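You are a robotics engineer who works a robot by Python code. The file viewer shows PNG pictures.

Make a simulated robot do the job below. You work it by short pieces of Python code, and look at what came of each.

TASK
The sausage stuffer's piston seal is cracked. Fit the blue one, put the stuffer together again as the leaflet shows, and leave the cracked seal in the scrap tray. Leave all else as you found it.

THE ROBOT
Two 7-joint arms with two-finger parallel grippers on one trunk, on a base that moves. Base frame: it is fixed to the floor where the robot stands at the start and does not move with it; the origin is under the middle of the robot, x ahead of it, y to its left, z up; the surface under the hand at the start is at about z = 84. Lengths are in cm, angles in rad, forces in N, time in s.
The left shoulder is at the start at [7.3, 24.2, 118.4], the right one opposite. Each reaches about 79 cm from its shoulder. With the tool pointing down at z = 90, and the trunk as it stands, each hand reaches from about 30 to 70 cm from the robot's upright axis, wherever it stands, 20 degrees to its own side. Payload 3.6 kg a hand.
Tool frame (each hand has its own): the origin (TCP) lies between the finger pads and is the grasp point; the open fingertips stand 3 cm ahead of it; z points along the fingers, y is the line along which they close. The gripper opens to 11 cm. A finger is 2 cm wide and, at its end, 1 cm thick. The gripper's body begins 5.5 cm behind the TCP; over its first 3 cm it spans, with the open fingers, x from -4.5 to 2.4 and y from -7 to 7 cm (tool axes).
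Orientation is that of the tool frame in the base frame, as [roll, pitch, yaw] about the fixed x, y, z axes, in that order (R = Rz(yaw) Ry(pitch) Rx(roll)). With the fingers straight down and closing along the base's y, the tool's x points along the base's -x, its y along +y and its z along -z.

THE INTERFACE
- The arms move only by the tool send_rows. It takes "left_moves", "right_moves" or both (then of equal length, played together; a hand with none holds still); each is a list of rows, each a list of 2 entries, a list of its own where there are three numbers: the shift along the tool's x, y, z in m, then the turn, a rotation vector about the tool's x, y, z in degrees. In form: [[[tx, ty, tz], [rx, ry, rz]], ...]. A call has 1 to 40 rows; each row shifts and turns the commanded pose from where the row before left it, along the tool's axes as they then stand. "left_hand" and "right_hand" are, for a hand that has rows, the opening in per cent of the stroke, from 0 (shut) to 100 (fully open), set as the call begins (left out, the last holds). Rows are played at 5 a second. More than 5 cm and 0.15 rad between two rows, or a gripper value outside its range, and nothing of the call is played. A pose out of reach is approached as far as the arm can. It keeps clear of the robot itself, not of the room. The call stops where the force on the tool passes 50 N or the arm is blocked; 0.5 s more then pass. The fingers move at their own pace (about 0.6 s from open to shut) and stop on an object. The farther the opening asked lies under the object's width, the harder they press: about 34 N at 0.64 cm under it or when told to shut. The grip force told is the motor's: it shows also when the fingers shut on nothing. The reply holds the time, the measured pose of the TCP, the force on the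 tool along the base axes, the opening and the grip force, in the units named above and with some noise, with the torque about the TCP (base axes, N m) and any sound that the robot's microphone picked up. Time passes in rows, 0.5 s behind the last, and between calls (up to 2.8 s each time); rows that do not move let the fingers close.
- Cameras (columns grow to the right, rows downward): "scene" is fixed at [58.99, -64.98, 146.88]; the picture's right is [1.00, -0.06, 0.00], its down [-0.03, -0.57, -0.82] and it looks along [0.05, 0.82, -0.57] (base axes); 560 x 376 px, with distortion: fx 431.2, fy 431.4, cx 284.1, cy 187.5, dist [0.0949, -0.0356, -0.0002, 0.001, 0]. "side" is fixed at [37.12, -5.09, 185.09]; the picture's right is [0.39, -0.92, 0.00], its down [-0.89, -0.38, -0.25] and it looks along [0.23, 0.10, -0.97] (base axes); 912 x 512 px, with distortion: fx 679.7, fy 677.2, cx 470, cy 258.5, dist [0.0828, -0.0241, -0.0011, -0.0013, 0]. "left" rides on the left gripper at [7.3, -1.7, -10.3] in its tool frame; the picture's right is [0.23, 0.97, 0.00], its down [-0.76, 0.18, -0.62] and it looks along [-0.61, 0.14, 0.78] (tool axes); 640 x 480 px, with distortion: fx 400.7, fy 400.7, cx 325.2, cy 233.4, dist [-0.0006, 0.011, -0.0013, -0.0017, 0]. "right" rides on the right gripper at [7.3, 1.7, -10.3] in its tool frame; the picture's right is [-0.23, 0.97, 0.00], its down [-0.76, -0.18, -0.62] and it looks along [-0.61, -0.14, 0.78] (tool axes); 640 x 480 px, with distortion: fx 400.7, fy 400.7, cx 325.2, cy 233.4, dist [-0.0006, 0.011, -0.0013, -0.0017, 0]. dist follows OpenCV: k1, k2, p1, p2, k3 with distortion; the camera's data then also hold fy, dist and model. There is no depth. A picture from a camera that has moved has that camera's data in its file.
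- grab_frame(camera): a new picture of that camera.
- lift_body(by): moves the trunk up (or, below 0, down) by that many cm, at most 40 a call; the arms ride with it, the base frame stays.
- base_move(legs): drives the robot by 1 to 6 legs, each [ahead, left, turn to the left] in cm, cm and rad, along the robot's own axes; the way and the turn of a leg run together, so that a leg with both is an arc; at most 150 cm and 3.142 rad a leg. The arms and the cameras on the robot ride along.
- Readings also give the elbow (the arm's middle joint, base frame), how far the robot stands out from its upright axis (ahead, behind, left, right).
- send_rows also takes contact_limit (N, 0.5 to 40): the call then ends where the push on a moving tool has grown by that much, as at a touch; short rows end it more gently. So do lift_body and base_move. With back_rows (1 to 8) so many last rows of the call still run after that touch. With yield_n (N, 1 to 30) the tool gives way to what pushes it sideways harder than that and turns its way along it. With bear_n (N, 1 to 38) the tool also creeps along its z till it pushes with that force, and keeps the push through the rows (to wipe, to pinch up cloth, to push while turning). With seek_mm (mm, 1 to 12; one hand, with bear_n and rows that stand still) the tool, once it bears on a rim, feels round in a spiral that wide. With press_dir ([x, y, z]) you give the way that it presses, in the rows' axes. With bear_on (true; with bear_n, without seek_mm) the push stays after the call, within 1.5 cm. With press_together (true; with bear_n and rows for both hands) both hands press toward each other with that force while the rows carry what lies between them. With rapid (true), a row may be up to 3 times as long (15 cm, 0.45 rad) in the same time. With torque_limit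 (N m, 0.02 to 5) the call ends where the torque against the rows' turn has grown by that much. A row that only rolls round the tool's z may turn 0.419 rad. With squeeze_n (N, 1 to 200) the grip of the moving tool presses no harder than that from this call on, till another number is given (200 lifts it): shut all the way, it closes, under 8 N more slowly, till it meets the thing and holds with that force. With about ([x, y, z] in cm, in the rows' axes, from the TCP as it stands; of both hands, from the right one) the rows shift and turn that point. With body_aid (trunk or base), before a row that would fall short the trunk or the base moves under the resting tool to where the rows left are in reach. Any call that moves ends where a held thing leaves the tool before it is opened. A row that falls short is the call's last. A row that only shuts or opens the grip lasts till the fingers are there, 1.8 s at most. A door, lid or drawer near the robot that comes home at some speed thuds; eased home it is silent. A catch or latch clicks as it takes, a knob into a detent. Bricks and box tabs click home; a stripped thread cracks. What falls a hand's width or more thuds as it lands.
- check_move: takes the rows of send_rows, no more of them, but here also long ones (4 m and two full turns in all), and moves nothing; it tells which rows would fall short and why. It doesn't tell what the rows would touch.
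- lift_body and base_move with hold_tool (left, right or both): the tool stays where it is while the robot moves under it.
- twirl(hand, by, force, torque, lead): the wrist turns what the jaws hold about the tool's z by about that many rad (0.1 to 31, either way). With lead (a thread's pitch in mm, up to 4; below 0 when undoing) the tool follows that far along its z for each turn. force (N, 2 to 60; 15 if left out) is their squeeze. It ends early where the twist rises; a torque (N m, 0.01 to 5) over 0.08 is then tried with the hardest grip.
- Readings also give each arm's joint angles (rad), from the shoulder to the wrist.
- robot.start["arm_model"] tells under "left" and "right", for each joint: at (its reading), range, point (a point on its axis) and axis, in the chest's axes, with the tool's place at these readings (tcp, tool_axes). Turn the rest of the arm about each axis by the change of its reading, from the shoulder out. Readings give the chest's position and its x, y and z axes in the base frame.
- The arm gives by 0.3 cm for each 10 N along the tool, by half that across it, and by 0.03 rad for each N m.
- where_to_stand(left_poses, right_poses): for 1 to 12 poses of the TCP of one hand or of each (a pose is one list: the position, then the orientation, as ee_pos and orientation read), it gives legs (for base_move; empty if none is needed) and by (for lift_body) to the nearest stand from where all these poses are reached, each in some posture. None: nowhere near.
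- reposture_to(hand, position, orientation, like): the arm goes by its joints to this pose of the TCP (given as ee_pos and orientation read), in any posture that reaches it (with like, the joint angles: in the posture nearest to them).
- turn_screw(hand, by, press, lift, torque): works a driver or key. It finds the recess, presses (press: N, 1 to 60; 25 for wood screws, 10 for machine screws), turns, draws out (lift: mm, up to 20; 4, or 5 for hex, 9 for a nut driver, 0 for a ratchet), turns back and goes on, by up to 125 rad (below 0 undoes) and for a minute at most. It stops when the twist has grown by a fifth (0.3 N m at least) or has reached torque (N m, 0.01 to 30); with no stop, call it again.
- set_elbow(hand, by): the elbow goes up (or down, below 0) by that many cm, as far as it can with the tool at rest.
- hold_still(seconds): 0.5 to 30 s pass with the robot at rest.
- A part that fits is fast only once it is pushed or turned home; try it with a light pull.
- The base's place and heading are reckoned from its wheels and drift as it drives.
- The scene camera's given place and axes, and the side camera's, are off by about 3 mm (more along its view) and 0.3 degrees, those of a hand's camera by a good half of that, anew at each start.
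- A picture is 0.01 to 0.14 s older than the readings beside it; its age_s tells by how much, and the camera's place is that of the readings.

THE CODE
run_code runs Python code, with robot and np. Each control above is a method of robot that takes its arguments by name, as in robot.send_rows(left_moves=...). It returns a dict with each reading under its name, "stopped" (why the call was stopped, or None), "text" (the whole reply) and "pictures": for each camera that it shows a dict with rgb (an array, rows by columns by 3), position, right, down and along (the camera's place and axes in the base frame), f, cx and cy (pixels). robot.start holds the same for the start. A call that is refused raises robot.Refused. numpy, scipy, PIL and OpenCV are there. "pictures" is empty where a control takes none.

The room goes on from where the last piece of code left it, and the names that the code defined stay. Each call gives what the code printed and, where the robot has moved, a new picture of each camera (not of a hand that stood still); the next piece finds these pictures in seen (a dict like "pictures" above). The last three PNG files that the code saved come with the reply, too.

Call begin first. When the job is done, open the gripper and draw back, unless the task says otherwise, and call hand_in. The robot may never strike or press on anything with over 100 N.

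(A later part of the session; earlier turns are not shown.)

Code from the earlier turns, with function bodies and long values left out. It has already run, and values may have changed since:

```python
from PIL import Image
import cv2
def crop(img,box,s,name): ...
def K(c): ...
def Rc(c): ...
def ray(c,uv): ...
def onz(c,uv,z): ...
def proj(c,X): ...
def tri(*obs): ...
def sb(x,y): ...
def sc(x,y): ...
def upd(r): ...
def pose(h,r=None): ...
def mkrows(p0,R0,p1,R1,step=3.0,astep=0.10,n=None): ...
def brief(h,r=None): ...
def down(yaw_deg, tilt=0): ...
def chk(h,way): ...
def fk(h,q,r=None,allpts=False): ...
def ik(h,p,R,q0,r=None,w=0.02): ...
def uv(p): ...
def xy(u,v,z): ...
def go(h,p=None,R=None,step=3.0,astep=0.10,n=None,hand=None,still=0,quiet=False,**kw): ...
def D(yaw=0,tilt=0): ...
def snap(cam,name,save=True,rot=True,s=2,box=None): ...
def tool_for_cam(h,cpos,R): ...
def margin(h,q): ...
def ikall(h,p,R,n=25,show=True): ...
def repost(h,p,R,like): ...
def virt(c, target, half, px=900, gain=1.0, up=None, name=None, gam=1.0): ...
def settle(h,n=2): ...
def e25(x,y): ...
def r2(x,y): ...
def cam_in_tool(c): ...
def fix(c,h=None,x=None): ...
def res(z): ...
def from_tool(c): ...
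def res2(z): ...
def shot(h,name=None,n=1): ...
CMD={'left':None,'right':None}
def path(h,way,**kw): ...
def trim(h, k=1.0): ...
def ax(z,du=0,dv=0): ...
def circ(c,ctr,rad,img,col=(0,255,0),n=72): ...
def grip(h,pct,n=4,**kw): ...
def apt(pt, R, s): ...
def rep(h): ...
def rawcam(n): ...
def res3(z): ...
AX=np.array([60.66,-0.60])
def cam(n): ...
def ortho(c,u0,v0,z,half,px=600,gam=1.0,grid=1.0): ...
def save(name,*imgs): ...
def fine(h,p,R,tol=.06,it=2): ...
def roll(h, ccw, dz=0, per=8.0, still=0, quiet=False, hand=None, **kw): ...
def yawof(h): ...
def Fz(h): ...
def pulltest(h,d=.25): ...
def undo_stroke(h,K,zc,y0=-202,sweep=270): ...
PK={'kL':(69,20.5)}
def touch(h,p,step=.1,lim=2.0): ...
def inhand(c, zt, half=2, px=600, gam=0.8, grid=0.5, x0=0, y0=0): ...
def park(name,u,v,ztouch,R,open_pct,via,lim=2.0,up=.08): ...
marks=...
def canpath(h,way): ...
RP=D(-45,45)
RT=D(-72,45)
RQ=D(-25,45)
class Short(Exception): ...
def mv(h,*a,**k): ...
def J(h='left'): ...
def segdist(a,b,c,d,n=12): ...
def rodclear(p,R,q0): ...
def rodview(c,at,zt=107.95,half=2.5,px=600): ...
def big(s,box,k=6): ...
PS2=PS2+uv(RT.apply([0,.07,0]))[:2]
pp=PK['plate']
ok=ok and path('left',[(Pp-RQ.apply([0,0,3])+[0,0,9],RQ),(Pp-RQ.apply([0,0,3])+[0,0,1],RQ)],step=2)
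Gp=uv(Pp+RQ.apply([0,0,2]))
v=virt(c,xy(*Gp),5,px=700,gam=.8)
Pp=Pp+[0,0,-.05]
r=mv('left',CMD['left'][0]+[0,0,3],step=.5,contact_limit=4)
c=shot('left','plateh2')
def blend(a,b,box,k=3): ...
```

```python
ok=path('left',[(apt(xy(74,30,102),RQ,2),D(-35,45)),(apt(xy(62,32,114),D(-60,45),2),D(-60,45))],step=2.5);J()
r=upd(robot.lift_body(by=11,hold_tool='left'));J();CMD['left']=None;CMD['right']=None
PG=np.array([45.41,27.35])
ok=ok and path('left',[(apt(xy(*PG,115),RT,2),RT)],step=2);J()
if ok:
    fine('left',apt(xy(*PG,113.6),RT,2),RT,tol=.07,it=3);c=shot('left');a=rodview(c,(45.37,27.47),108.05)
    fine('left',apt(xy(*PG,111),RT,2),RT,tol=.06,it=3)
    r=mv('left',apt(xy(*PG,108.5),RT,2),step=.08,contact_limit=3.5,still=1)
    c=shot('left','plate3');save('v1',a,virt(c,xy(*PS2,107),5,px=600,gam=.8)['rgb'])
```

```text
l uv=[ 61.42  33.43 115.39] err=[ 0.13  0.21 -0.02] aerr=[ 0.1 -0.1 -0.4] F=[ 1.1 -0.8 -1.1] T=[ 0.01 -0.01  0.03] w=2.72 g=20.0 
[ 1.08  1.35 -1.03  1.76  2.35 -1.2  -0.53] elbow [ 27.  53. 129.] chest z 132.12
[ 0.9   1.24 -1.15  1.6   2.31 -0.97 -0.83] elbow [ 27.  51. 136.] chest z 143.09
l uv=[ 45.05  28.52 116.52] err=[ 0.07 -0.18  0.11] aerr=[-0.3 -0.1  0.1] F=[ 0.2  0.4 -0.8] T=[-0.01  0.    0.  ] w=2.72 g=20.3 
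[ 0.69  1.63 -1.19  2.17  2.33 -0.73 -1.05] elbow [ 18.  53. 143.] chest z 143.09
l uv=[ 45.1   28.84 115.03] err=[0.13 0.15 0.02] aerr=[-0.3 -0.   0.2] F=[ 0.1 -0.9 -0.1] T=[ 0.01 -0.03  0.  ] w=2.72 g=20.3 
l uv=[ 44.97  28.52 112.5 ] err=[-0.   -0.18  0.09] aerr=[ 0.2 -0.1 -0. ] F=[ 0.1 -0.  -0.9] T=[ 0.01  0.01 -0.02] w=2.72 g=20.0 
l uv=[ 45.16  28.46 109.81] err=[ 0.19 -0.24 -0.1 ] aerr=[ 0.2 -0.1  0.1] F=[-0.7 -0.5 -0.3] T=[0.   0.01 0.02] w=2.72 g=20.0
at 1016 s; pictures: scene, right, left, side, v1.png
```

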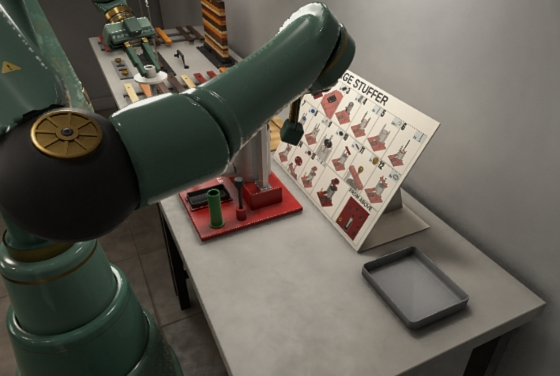

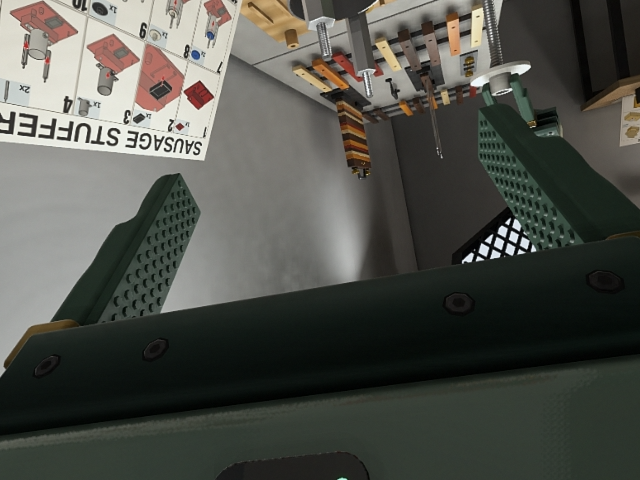

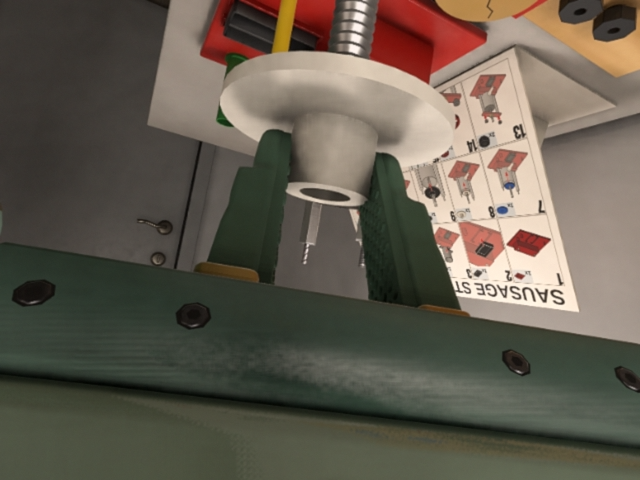

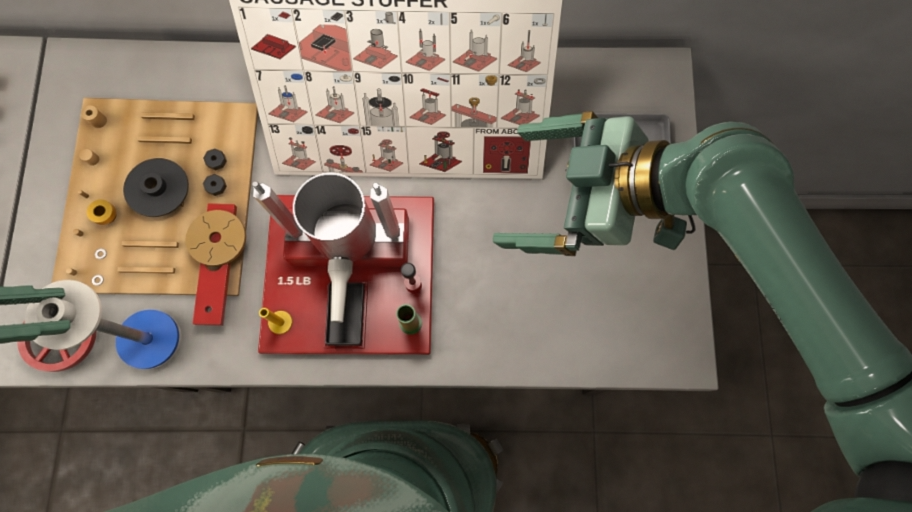

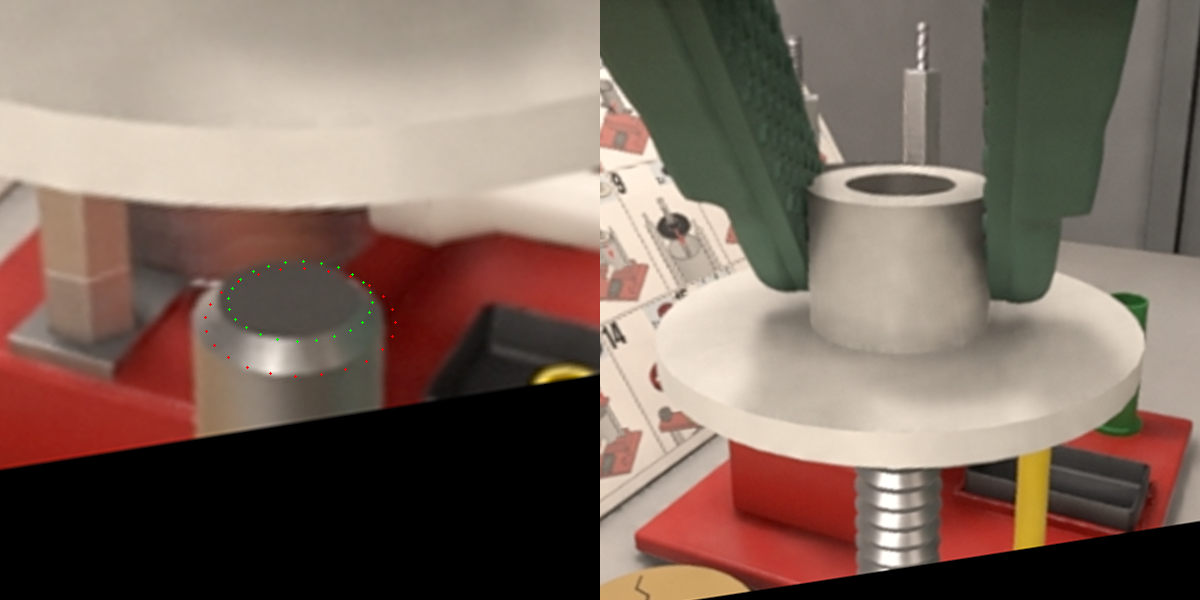

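```python
PG=np.array([45.38,27.38])
for z in(105,100,95,91,89.2):
    r=mv('left',apt(xy(*PG,z),RT,2),step=.35,contact_limit=3.5,still=1)
    if r['stopped']: break
J()
if not r['stopped']:
    r=mv('left',apt(xy(*PG,87.6),RT,2),step=.07,contact_limit=3)
c=shot('left','plate4');print(uv(c['tool'][0]+RT.apply([0,0,2])));save('v1',virt(c,xy(*PS2,87),6,px=800,gam=.8)['rgb'])
```

```text
l uv=[ 45.    28.68 106.29] err=[ 0.05 -0.04 -0.12] aerr=[ 0.1 -0.2  0.1] F=[ 0.2  0.4 -0.1] T=[-0.01  0.    0.01] w=2.72 g=20.7 
l uv=[ 45.02  28.78 101.05] err=[ 0.07  0.06 -0.36] aerr=[ 0.1 -0.2  0.1] F=[-0.3  0.3 -0.3] T=[0.02 0.01 0.02] w=2.72 g=19.9 
l uv=[44.92 28.78 96.06] err=[-0.02  0.05 -0.35] aerr=[ 0.1 -0.3  0.2] F=[ 0.9 -0.4 -0.3] T=[-0.01  0.01  0.  ] w=2.72 g=19.9 
l uv=[45.23 28.62 92.15] err=[ 0.29 -0.11 -0.26] aerr=[ 0.1 -0.2  0. ] F=[-0.3 -0.2 -0.9] T=[-0.   -0.03 -0.02] w=2.72 g=20.2 
l uv=[45.13 28.71 90.25] err=[ 0.19 -0.01 -0.36] aerr=[ 0.2 -0.2  0.1] F=[ 0.1 -0.1 -0.3] T=[0.04 0.03 0.02] w=2.72 g=20.1 
[ 0.32  1.03 -1.21  1.39  2.51 -0.62 -1.77] elbow [ 23.  48. 126.] chest z 143.23
l uv=[45.07 28.65 89.64] err=[ 0.13 -0.08  0.  ] aerr=[ 0.1 -0.2  0.2] F=[-0.3  0.   0.7] T=[-0.04  0.04 -0.02] w=2.72 g=20.2 TOUCH 
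[45.44  27.396 88.149]
at 1033 s; pictures: scene, left, side, v1.png
```

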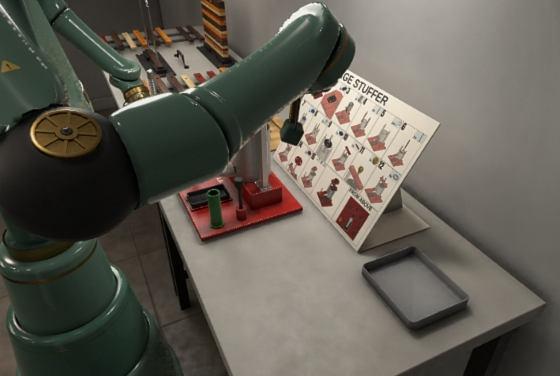

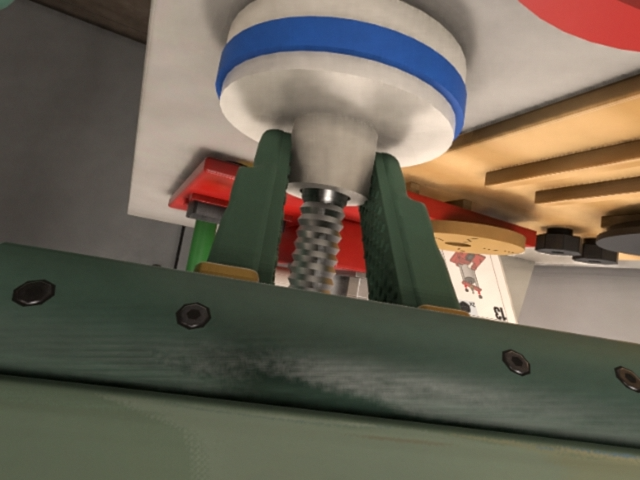

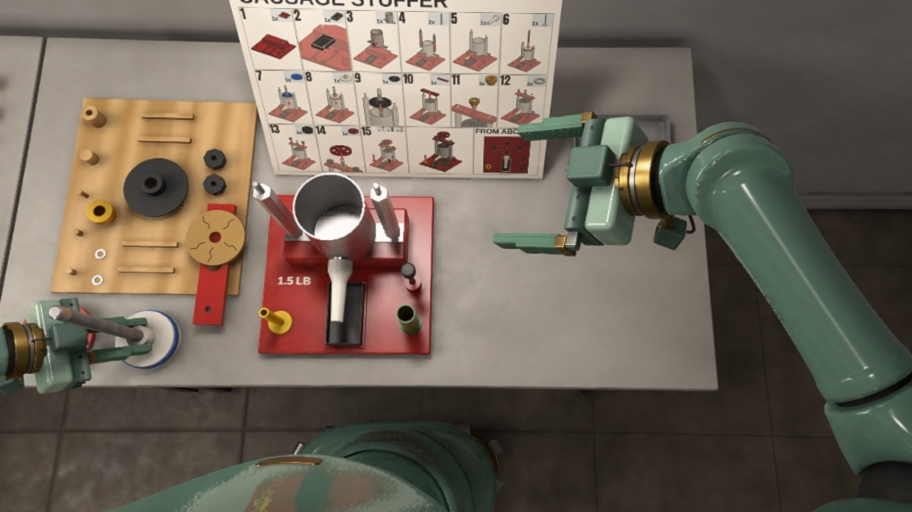

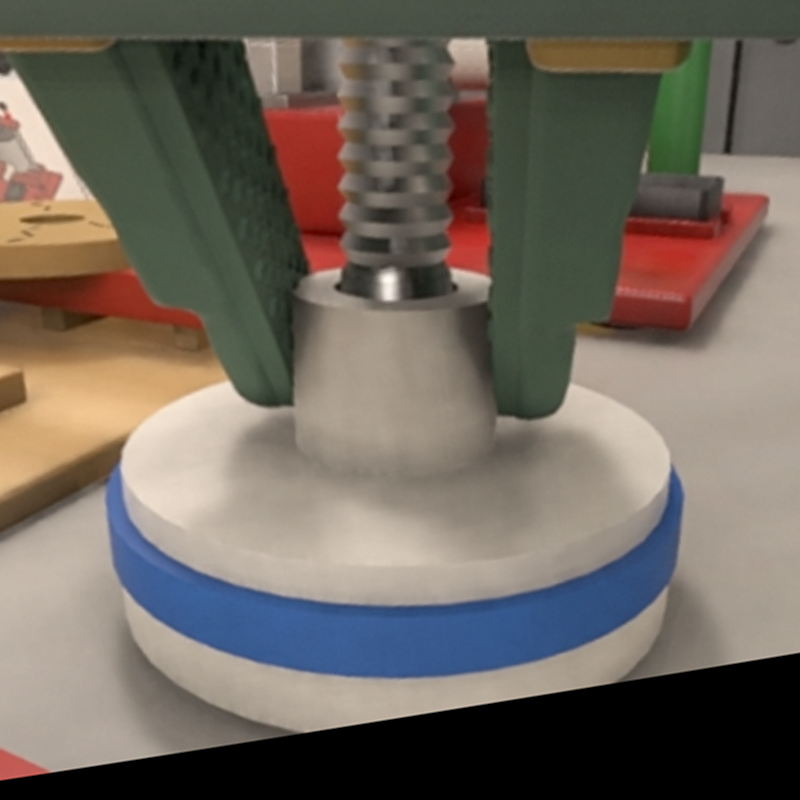

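```python
p=CMD['left'][0].copy()
mv('left',p+[0,0,-.2],n=2,still=3);mv('left',p,n=1,still=2,quiet=True)
grip('left',45,n=4)
mv('left',apt(xy(*PS2,90),RT,7),step=1.5,quiet=True);mv('left',apt(xy(*PS2,94),RT,14),step=2,quiet=True);J()
ok=path('left',[(xy(47,38,114),D(-60,20)),(xy(*PS2,115),D(0))],hand=30);J()
c=shot('left','ps2');save('v1',ortho(c,*PS2,108.03,2,600,grid=.5),ortho(c,*PS2,86.4,5,600,grid=1))
```

```text
l uv=[45.08 28.65 89.64] err=[ 0.14 -0.08  0.2 ] aerr=[ 0.1 -0.2  0.2] F=[-1.1 -0.1  4.2] T=[-0.08  0.08  0.01] w=2.72 g=20.1 
l uv=[45.1  28.65 89.61] err=[ 0.16 -0.08 -0.03] aerr=[ 0.1 -0.2  0.2] F=[ 0.7 -0.5  0.3] T=[-0.04  0.02  0.  ] w=4.92 g=0.1 
[ 0.22  1.5  -1.05  1.74  2.72 -0.74 -1.75] elbow [ 19.  53. 139.] chest z 143.23
l uv=[ 45.45  27.7  115.02] err=[0.05 0.25 0.02] aerr=[ 0.  -0.  -0.1] F=[-0.4  0.2 -0.5] T=[0.04 0.01 0.02] w=3.32 g=0.0 
[ 0.75  1.18 -0.98  2.29  1.86 -1.96  1.63] elbow [ 28.  50. 134.] chest z 143.44
at 1044 s; pictures: scene, left, side, v1.png
```

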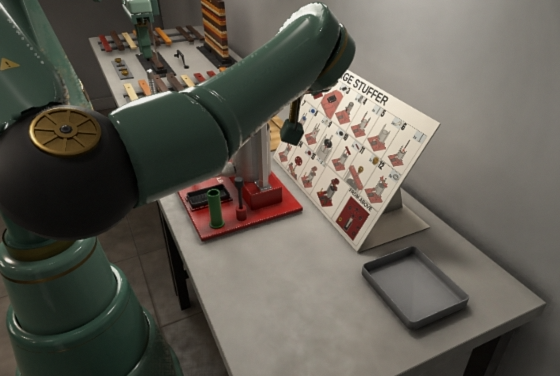

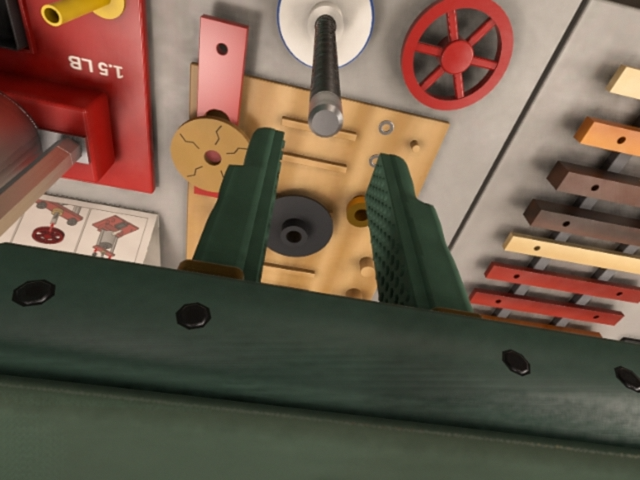

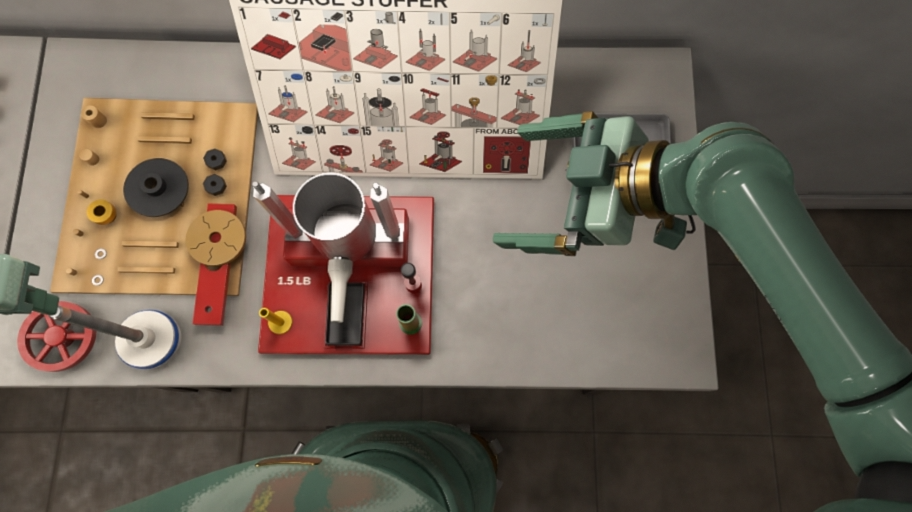

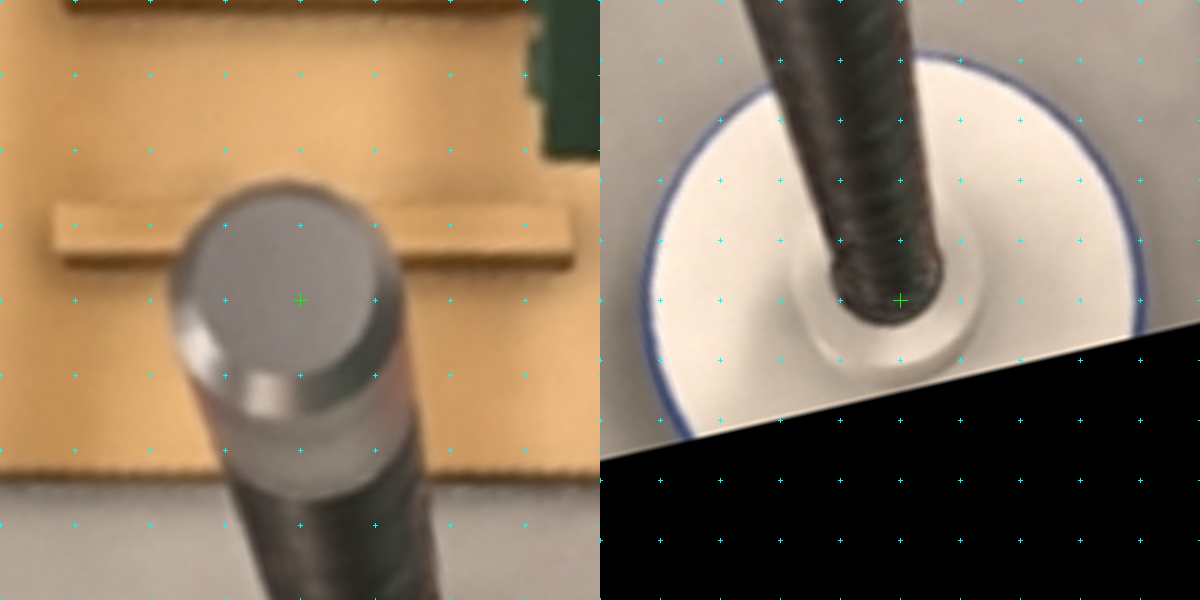

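```python
PS3=np.array([45.47,27.56])
path('right',[(xy(58.5,-24,106),D(85,58))]);J('right')
fine('left',xy(*PS3,112),D(0),tol=.07)
r=mv('left',xy(*PS3,107.2),step=1,contact_limit=2.5)
fine('left',xy(*PS3,106.62),D(0),tol=.06,it=3)
grip('left',0,n=7,squeeze_n=200);c=shot('left','rodg2');print(uv(c['tool'][0]),np.degrees(uv((c['tool'][1]*D(0).inv()).as_rotvec())))
r=mv('left',CMD['left'][0]+[0,0,3],step=.4,contact_limit=12)
CY=np.array([60.6,-0.62])
ok=path('left',[(xy(*PS3,120),D(0)),(xy(49,18,125),D(0)),(xy(CY[0]-9,CY[1],127.5),D(0)),(xy(*CY,127.5),D(0))],step=2);J()
fine('left',xy(*CY,125.8),D(0),tol=.06,it=3)
c=shot('left','pin0');c2=shot('right','pin0r')
save('v1',marks(c2,range(101,110),ax(104),6,px=800),ortho(c,*CY,105.5,5.5,800))
save('v2',blend(cam('rodh'),c,(220,0,440,280),3))
```

```text
r uv=[ 58.47 -24.17 105.92] err=[-0.03 -0.17 -0.08] aerr=[-0.   0.1 -0.3] F=[-0.   0.8 -0.7] T=[0.01 0.01 0.  ] w=11.0 g=0.0 
[ 0.36  0.77 -0.56  1.43  2.25 -1.36 -1.1 ] elbow [ 29. -47. 122.] chest z 143.44
l uv=[ 45.52  27.65 112.11] err=[0.05 0.09 0.11] aerr=[-0.1  0.1  0.3] F=[ 0.7  0.8 -0.7] T=[ 0.02  0.03 -0.02] w=3.32 g=0.1 
l uv=[ 45.67  27.7  107.36] err=[0.2  0.14 0.16] aerr=[ 0.  -0.  -0.2] F=[0.3 0.3 0.7] T=[ 0.01 -0.   -0.01] w=3.32 g=0.1 
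l uv=[ 45.62  27.65 106.56] err=[ 0.15  0.09 -0.06] aerr=[ 0.  -0.  -0.3] F=[ 1.  -0.7  0.5] T=[ 0.01  0.02 -0.01] w=3.32 g=0.0 
l uv=[ 45.64  27.63 106.57] err=[ 0.17  0.07 -0.05] aerr=[ 0.  -0.  -0.3] F=[-0.8  0.2  0.1] T=[ 0.05 -0.01 -0.02] w=1.56 g=33.9 
[ 45.549  27.554 106.529] [ 0.019  0.018 -0.227]
l uv=[ 45.63  27.72 109.66] err=[0.16 0.16 0.04] aerr=[-0.   0.  -0.3] F=[ 0.2  0.7 -4.5] T=[0.02 0.   0.02] w=1.56 g=33.8 
l uv=[ 60.51  -0.56 127.46] err=[-0.09  0.06 -0.04] aerr=[-0.  -0.2 -0.1] F=[ 0.   0.3 -5.1] T=[ 0.    0.01 -0.01] w=1.56 g=34.6 
[ 1.41  0.14 -1.23  1.46  2.24 -2.37  2.11] elbow [ 48.  25. 139.] chest z 143.28
l uv=[ 60.7   -0.57 125.68] err=[ 0.1   0.05 -0.12] aerr=[ 0.  -0.2 -0.1] F=[-0.  -0.1 -5.3] T=[ 0.03 -0.01 -0.03] w=1.56 g=35.0
at 1072 s; pictures: scene, right, left, side, v1.png, v2.png
```

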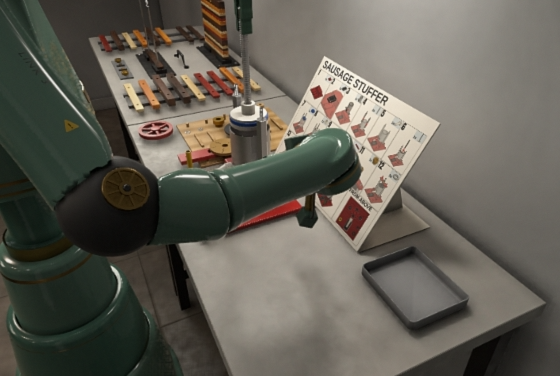

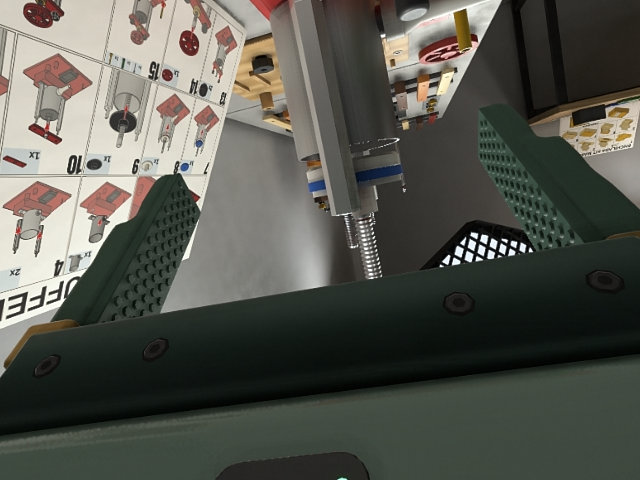

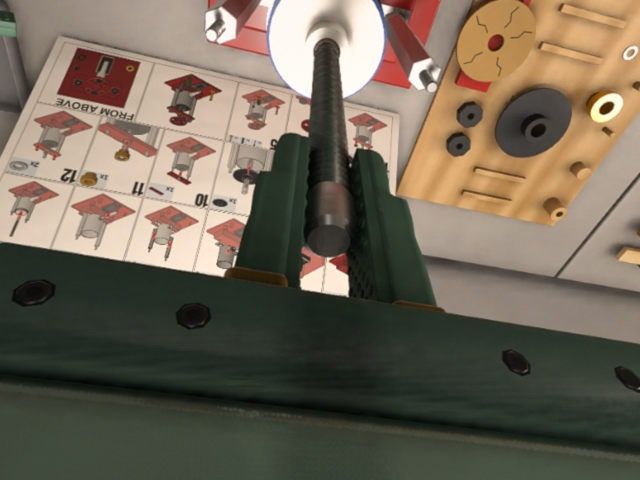

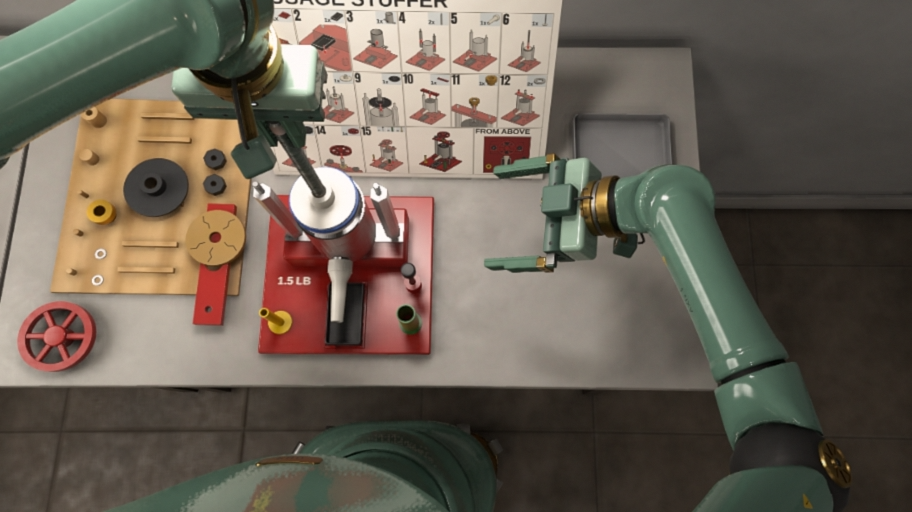

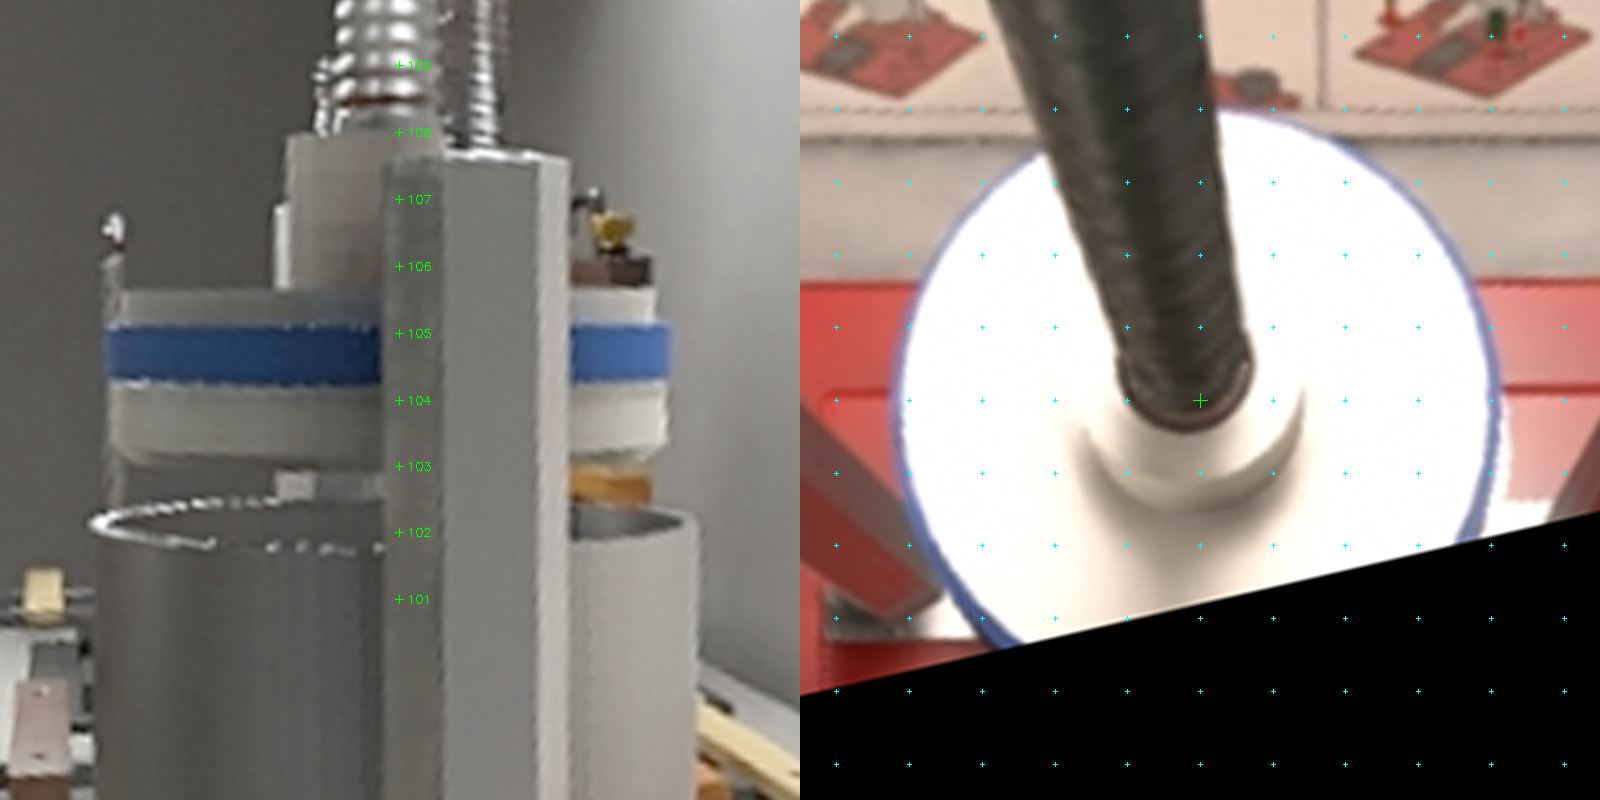

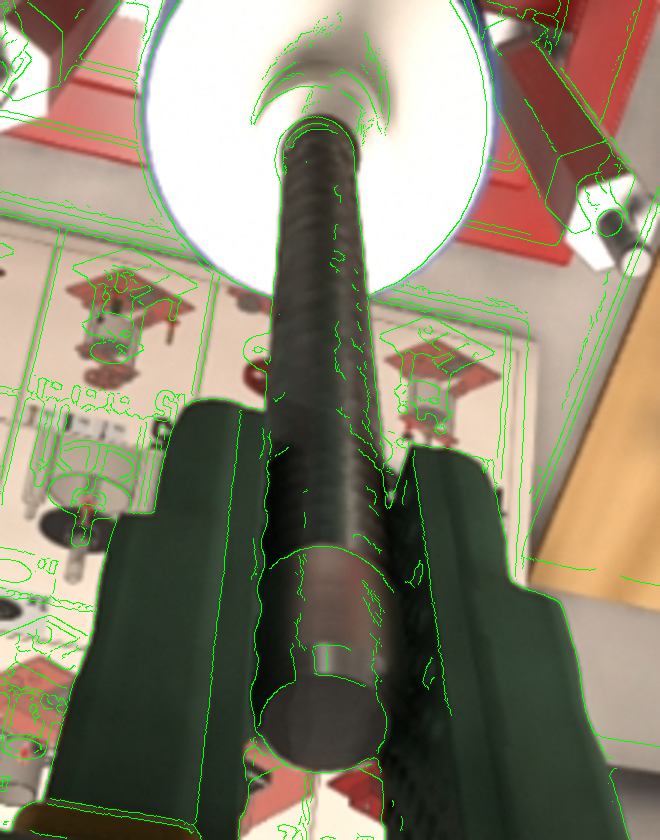

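```python
CY=CY+[.08,-.05]
mv('left',xy(*CY,125.3),n=2,still=2)
r=mv('left',xy(*CY,124.0),step=.1,contact_limit=3,still=1)
c2=shot('right');a=marks(c2,range(101,106),ax(103),6,px=800)
if not r['stopped']:
    r=mv('left',xy(*CY,122.3),step=.08,contact_limit=3,still=1)
c2=shot('right');save('v1',a,marks(c2,range(101,106),ax(103),6,px=800))
```

```text
l uv=[ 60.75  -0.73 125.21] err=[ 0.07 -0.06 -0.09] aerr=[0.  0.2 0.1] F=[ 0.3 -0.1 -4.5] T=[ 0.    0.03 -0.04] w=1.56 g=34.1 
l uv=[ 60.93  -0.56 123.96] err=[ 0.25  0.11 -0.04] aerr=[-0.1  0.2  0.2] F=[ 0.3  0.2 -5. ] T=[-0.02 -0.05  0.01] w=1.56 g=33.8 
l uv=[ 60.8   -0.62 122.05] err=[ 0.12  0.05 -0.25] aerr=[-0.   0.2  0.2] F=[ 0.3 -0.3 -4.9] T=[ 0.   -0.02  0.  ] w=1.56 g=33.9
at 1082 s; pictures: scene, left, side, v1.png
```

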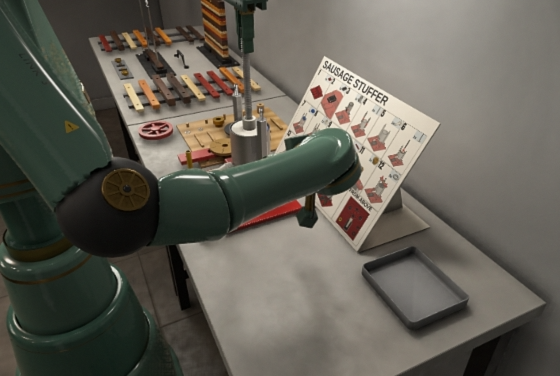

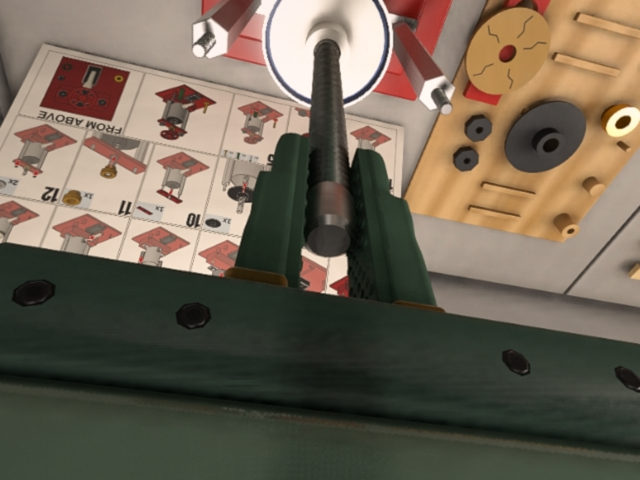

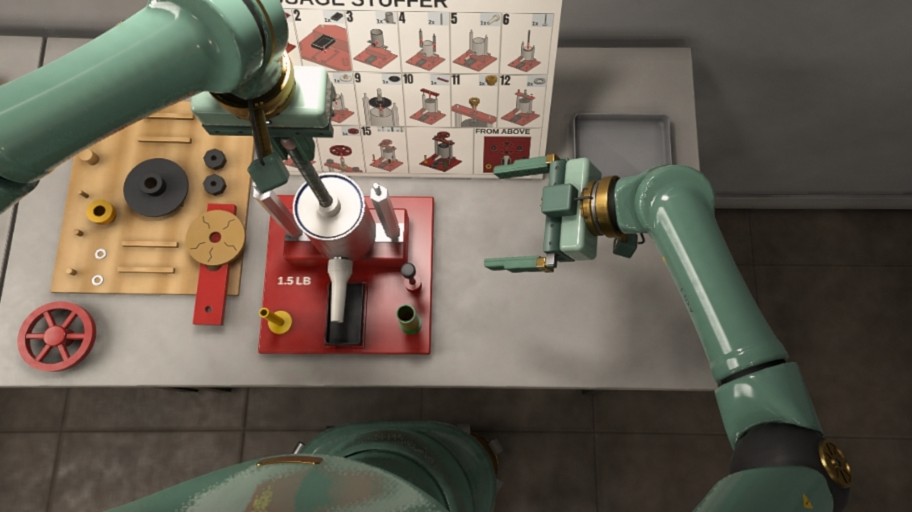

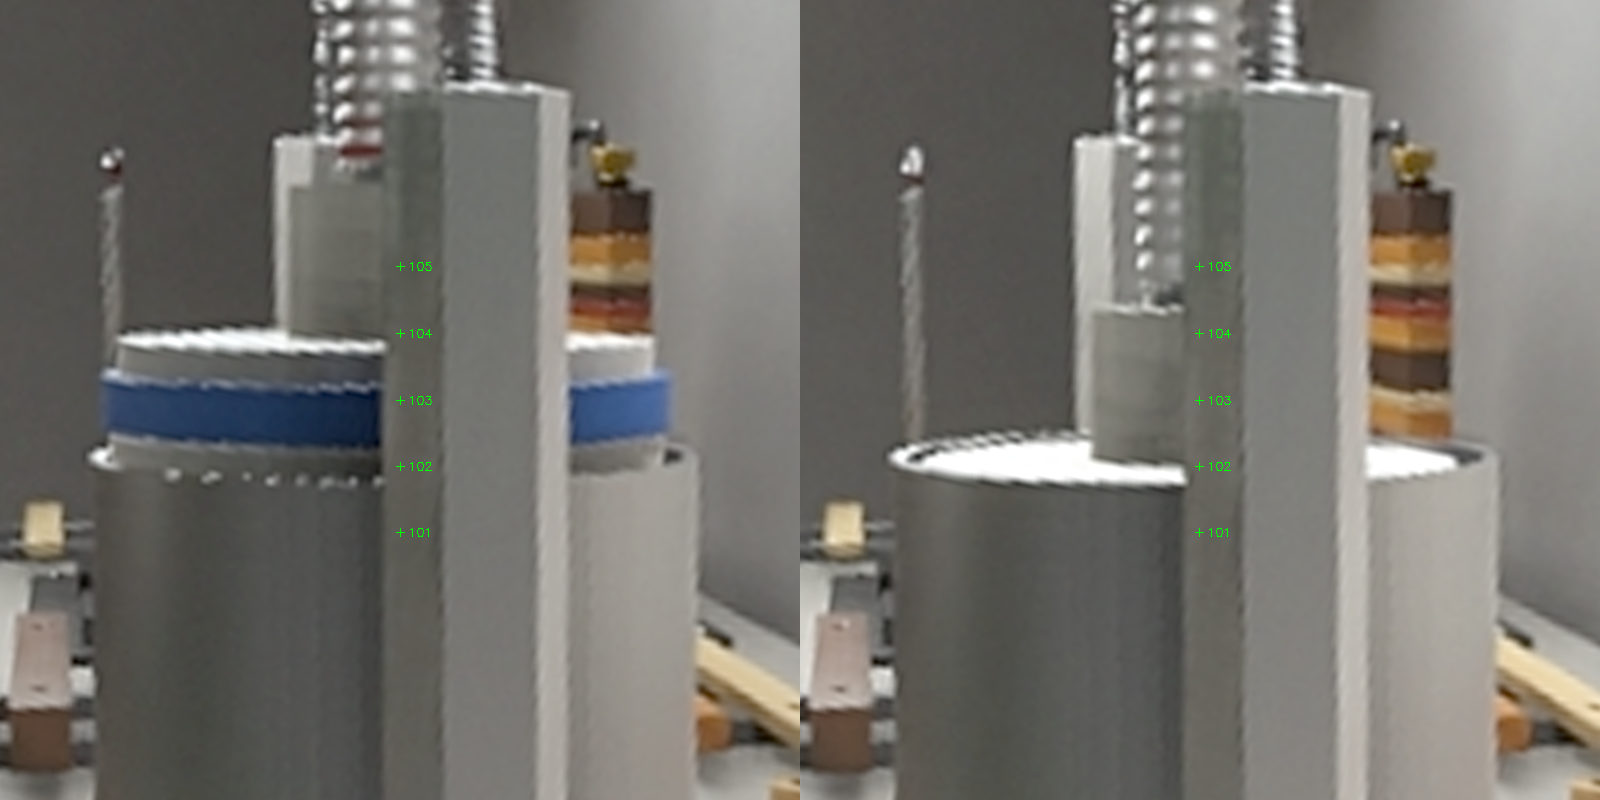

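```python
r=mv('left',ax(114.3),step=.4,contact_limit=4,still=1)
if not r['stopped']:
    fine('left',ax(114.0,.03,0),D(0),tol=.07)
    r=touch('left',ax(112.6,.03,0),step=.07,lim=4)
    mv('left',CMD['left'][0]+[0,0,-.2],n=2,still=3)
    c=shot('left','pin1');print(uv(c['tool'][0]))
    save('v1',blend(cam('rodg'),c,(220,0,440,280),3))
```

```text
l uv=[ 60.82  -0.68 114.24] err=[ 0.16 -0.08 -0.06] aerr=[-0.   0.3  0.2] F=[ 0.1  0.6 -5. ] T=[-0.01 -0.01 -0.01] w=1.56 g=33.7 
l uv=[ 60.74  -0.6  113.9 ] err=[ 0.05 -0.   -0.1 ] aerr=[-0.   0.1  0.3] F=[-0.1 -0.6 -4. ] T=[-0.02 -0.   -0.05] w=1.56 g=34.3 
l uv=[ 60.84  -0.63 112.97] err=[ 0.15 -0.03  0.  ] aerr=[-0.1  0.1  0.3] F=[ 0.1 -0.1 -4.4] T=[ 0.01 -0.03 -0.01] w=1.56 g=34.1 TOUCH 
l uv=[ 60.81  -0.65 112.96] err=[ 0.12 -0.05  0.19] aerr=[-0.1  0.1  0.2] F=[-0.5  0.5  0.3] T=[ 0.05 -0.05 -0.02] w=1.56 g=34.2 
[ 60.772  -0.657 113.009]
at 1094 s; pictures: scene, left, side, v1.png
```

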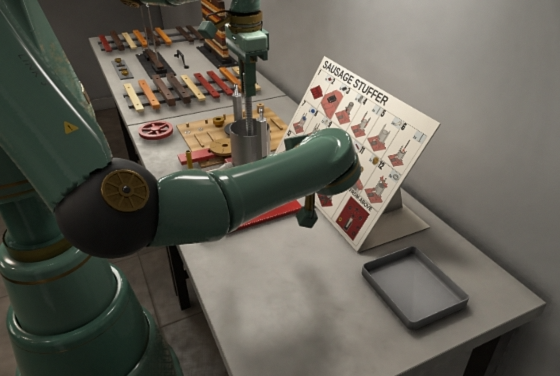

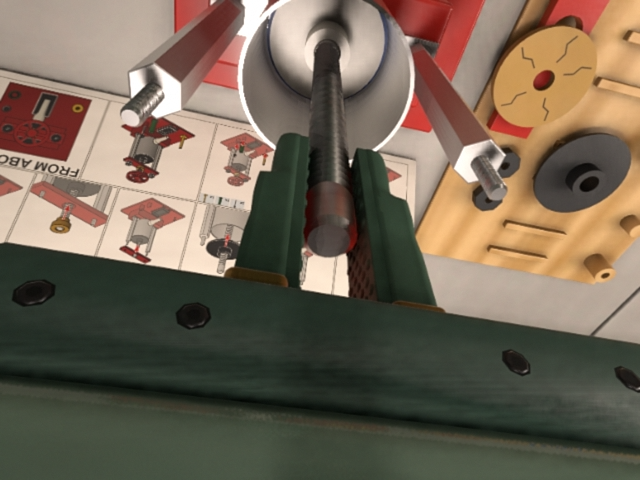

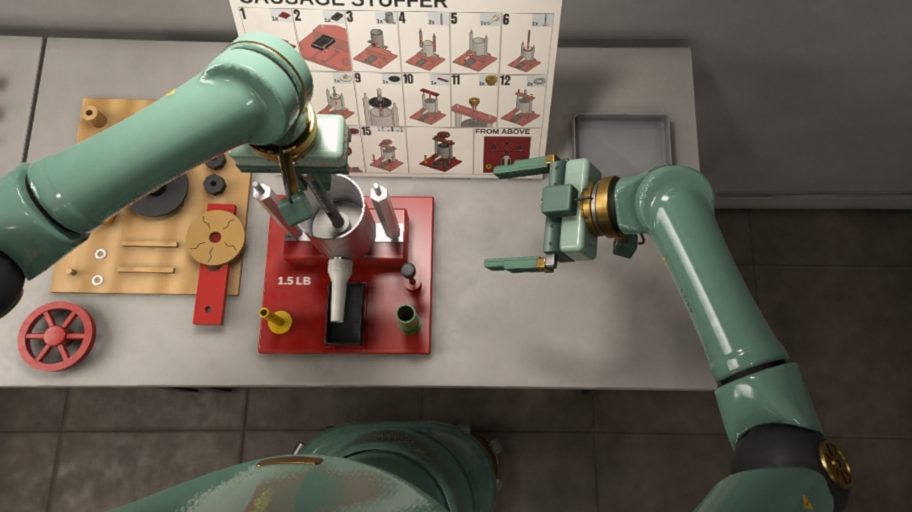

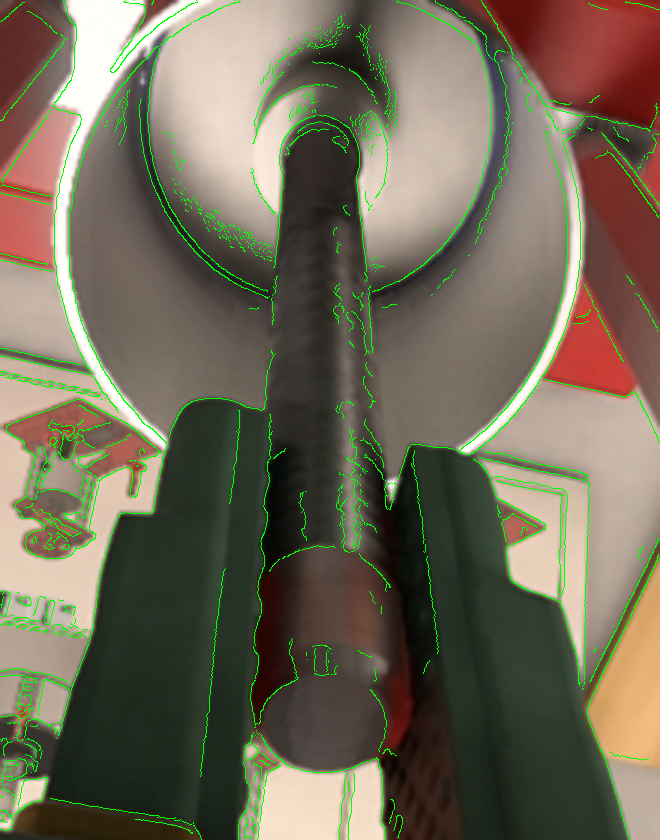

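```python
grip('left',30,n=4)
mv('left',ax(120),step=1.5,quiet=True);c=shot('left','in2');a=ortho(c,*AX,114.5,2,600,grid=.5)
path('right',[(xy(57,-25,110),D(78,55))])
ok=path('left',[(xy(62,24,120),D(-20,15))]);J()
r=upd(robot.lift_body(by=-9,hold_tool='both'));J();J('right');rep('right');CMD['left']=None;CMD['right']=None
Pl=xy(*PK['lid']);print(PK['lid'])
ok=ok and path('left',[(Pl-RP.apply([0,0,3])+[0,0,12],RP),(Pl-RP.apply([0,0,3])+[0,0,1],RP)],step=2,hand=44);J()
fine('left',Pl-RP.apply([0,0,3]),RP,tol=.08)
c=shot('left','lid2');Gp=uv(Pl+RP.apply([0,0,2]));print(Gp)
v=virt(c,xy(*Gp),5.5,px=600,gam=.6)
circ(v,xy(Gp[0],Gp[1],Gp[2]+.05),1.6,v['rgb'],n=36);circ(v,xy(Gp[0],Gp[1],Gp[2]-1.6),4.65,v['rgb'],(255,0,0),n=60);save('v1',a,v['rgb'])
```

```text
l uv=[ 60.84  -0.62 112.93] err=[ 0.15 -0.02  0.16] aerr=[-0.   0.2  0.2] F=[0.1 0.2 0.3] T=[ 0.01 -0.01  0.  ] w=3.26 g=0.2 
r uv=[ 56.97 -25.17 110.17] err=[-0.03 -0.17  0.17] aerr=[ 0.   0.1 -0.3] F=[ 0.1 -0.7  0.5] T=[-0.03 -0.02  0.  ] w=11.0 g=0.1 
l uv=[ 62.09  23.98 120.  ] err=[ 0.09 -0.02  0.  ] aerr=[ 0.1 -0.  -0. ] F=[-0.1 -0.4  0.6] T=[-0.02 -0.02  0.04] w=3.26 g=0.2 
[ 0.86  0.76 -0.73  1.87  1.76 -2.12  1.12] elbow [ 36.  43. 129.] chest z 143.05
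[ 1.13  0.82 -0.79  1.91  2.08 -2.31  1.34] elbow [ 39.  43. 126.] chest z 134.42
[ 0.37  1.09 -0.46  1.92  2.22 -1.19 -0.69] elbow [ 28. -53. 120.] chest z 134.42
r uv=[ 56.91 -25.08 110.26] err=[-0.09 -0.08  0.26] aerr=[ 0.   0.1 -0.1] F=[-0.3 -0.3  0. ] T=[-0.01 -0.01  0.01] w=11.0 g=0.1 
[67.516 29.841 89.402]
l uv=[65.74 31.   92.61] err=[-0.28 -0.34  0.09] aerr=[-0.3 -0.2  0.1] F=[ 0.3 -0.2  0.2] T=[-0.01 -0.01  0.  ] w=4.86 g=0.1 
[ 0.29  0.5  -0.07  1.35  1.51 -1.29 -0.65] elbow [ 28.  37. 108.] chest z 134.08
l uv=[66.13 31.43 91.46] err=[ 0.12  0.09 -0.06] aerr=[-0.1 -0.2  0.2] F=[-0.3  1.2  0.1] T=[-0.02 -0.04 -0.01] w=4.86 g=0.1 
[68.516 28.841 87.988]
at 1110 s; pictures: scene, right, left, side, v1.png
```

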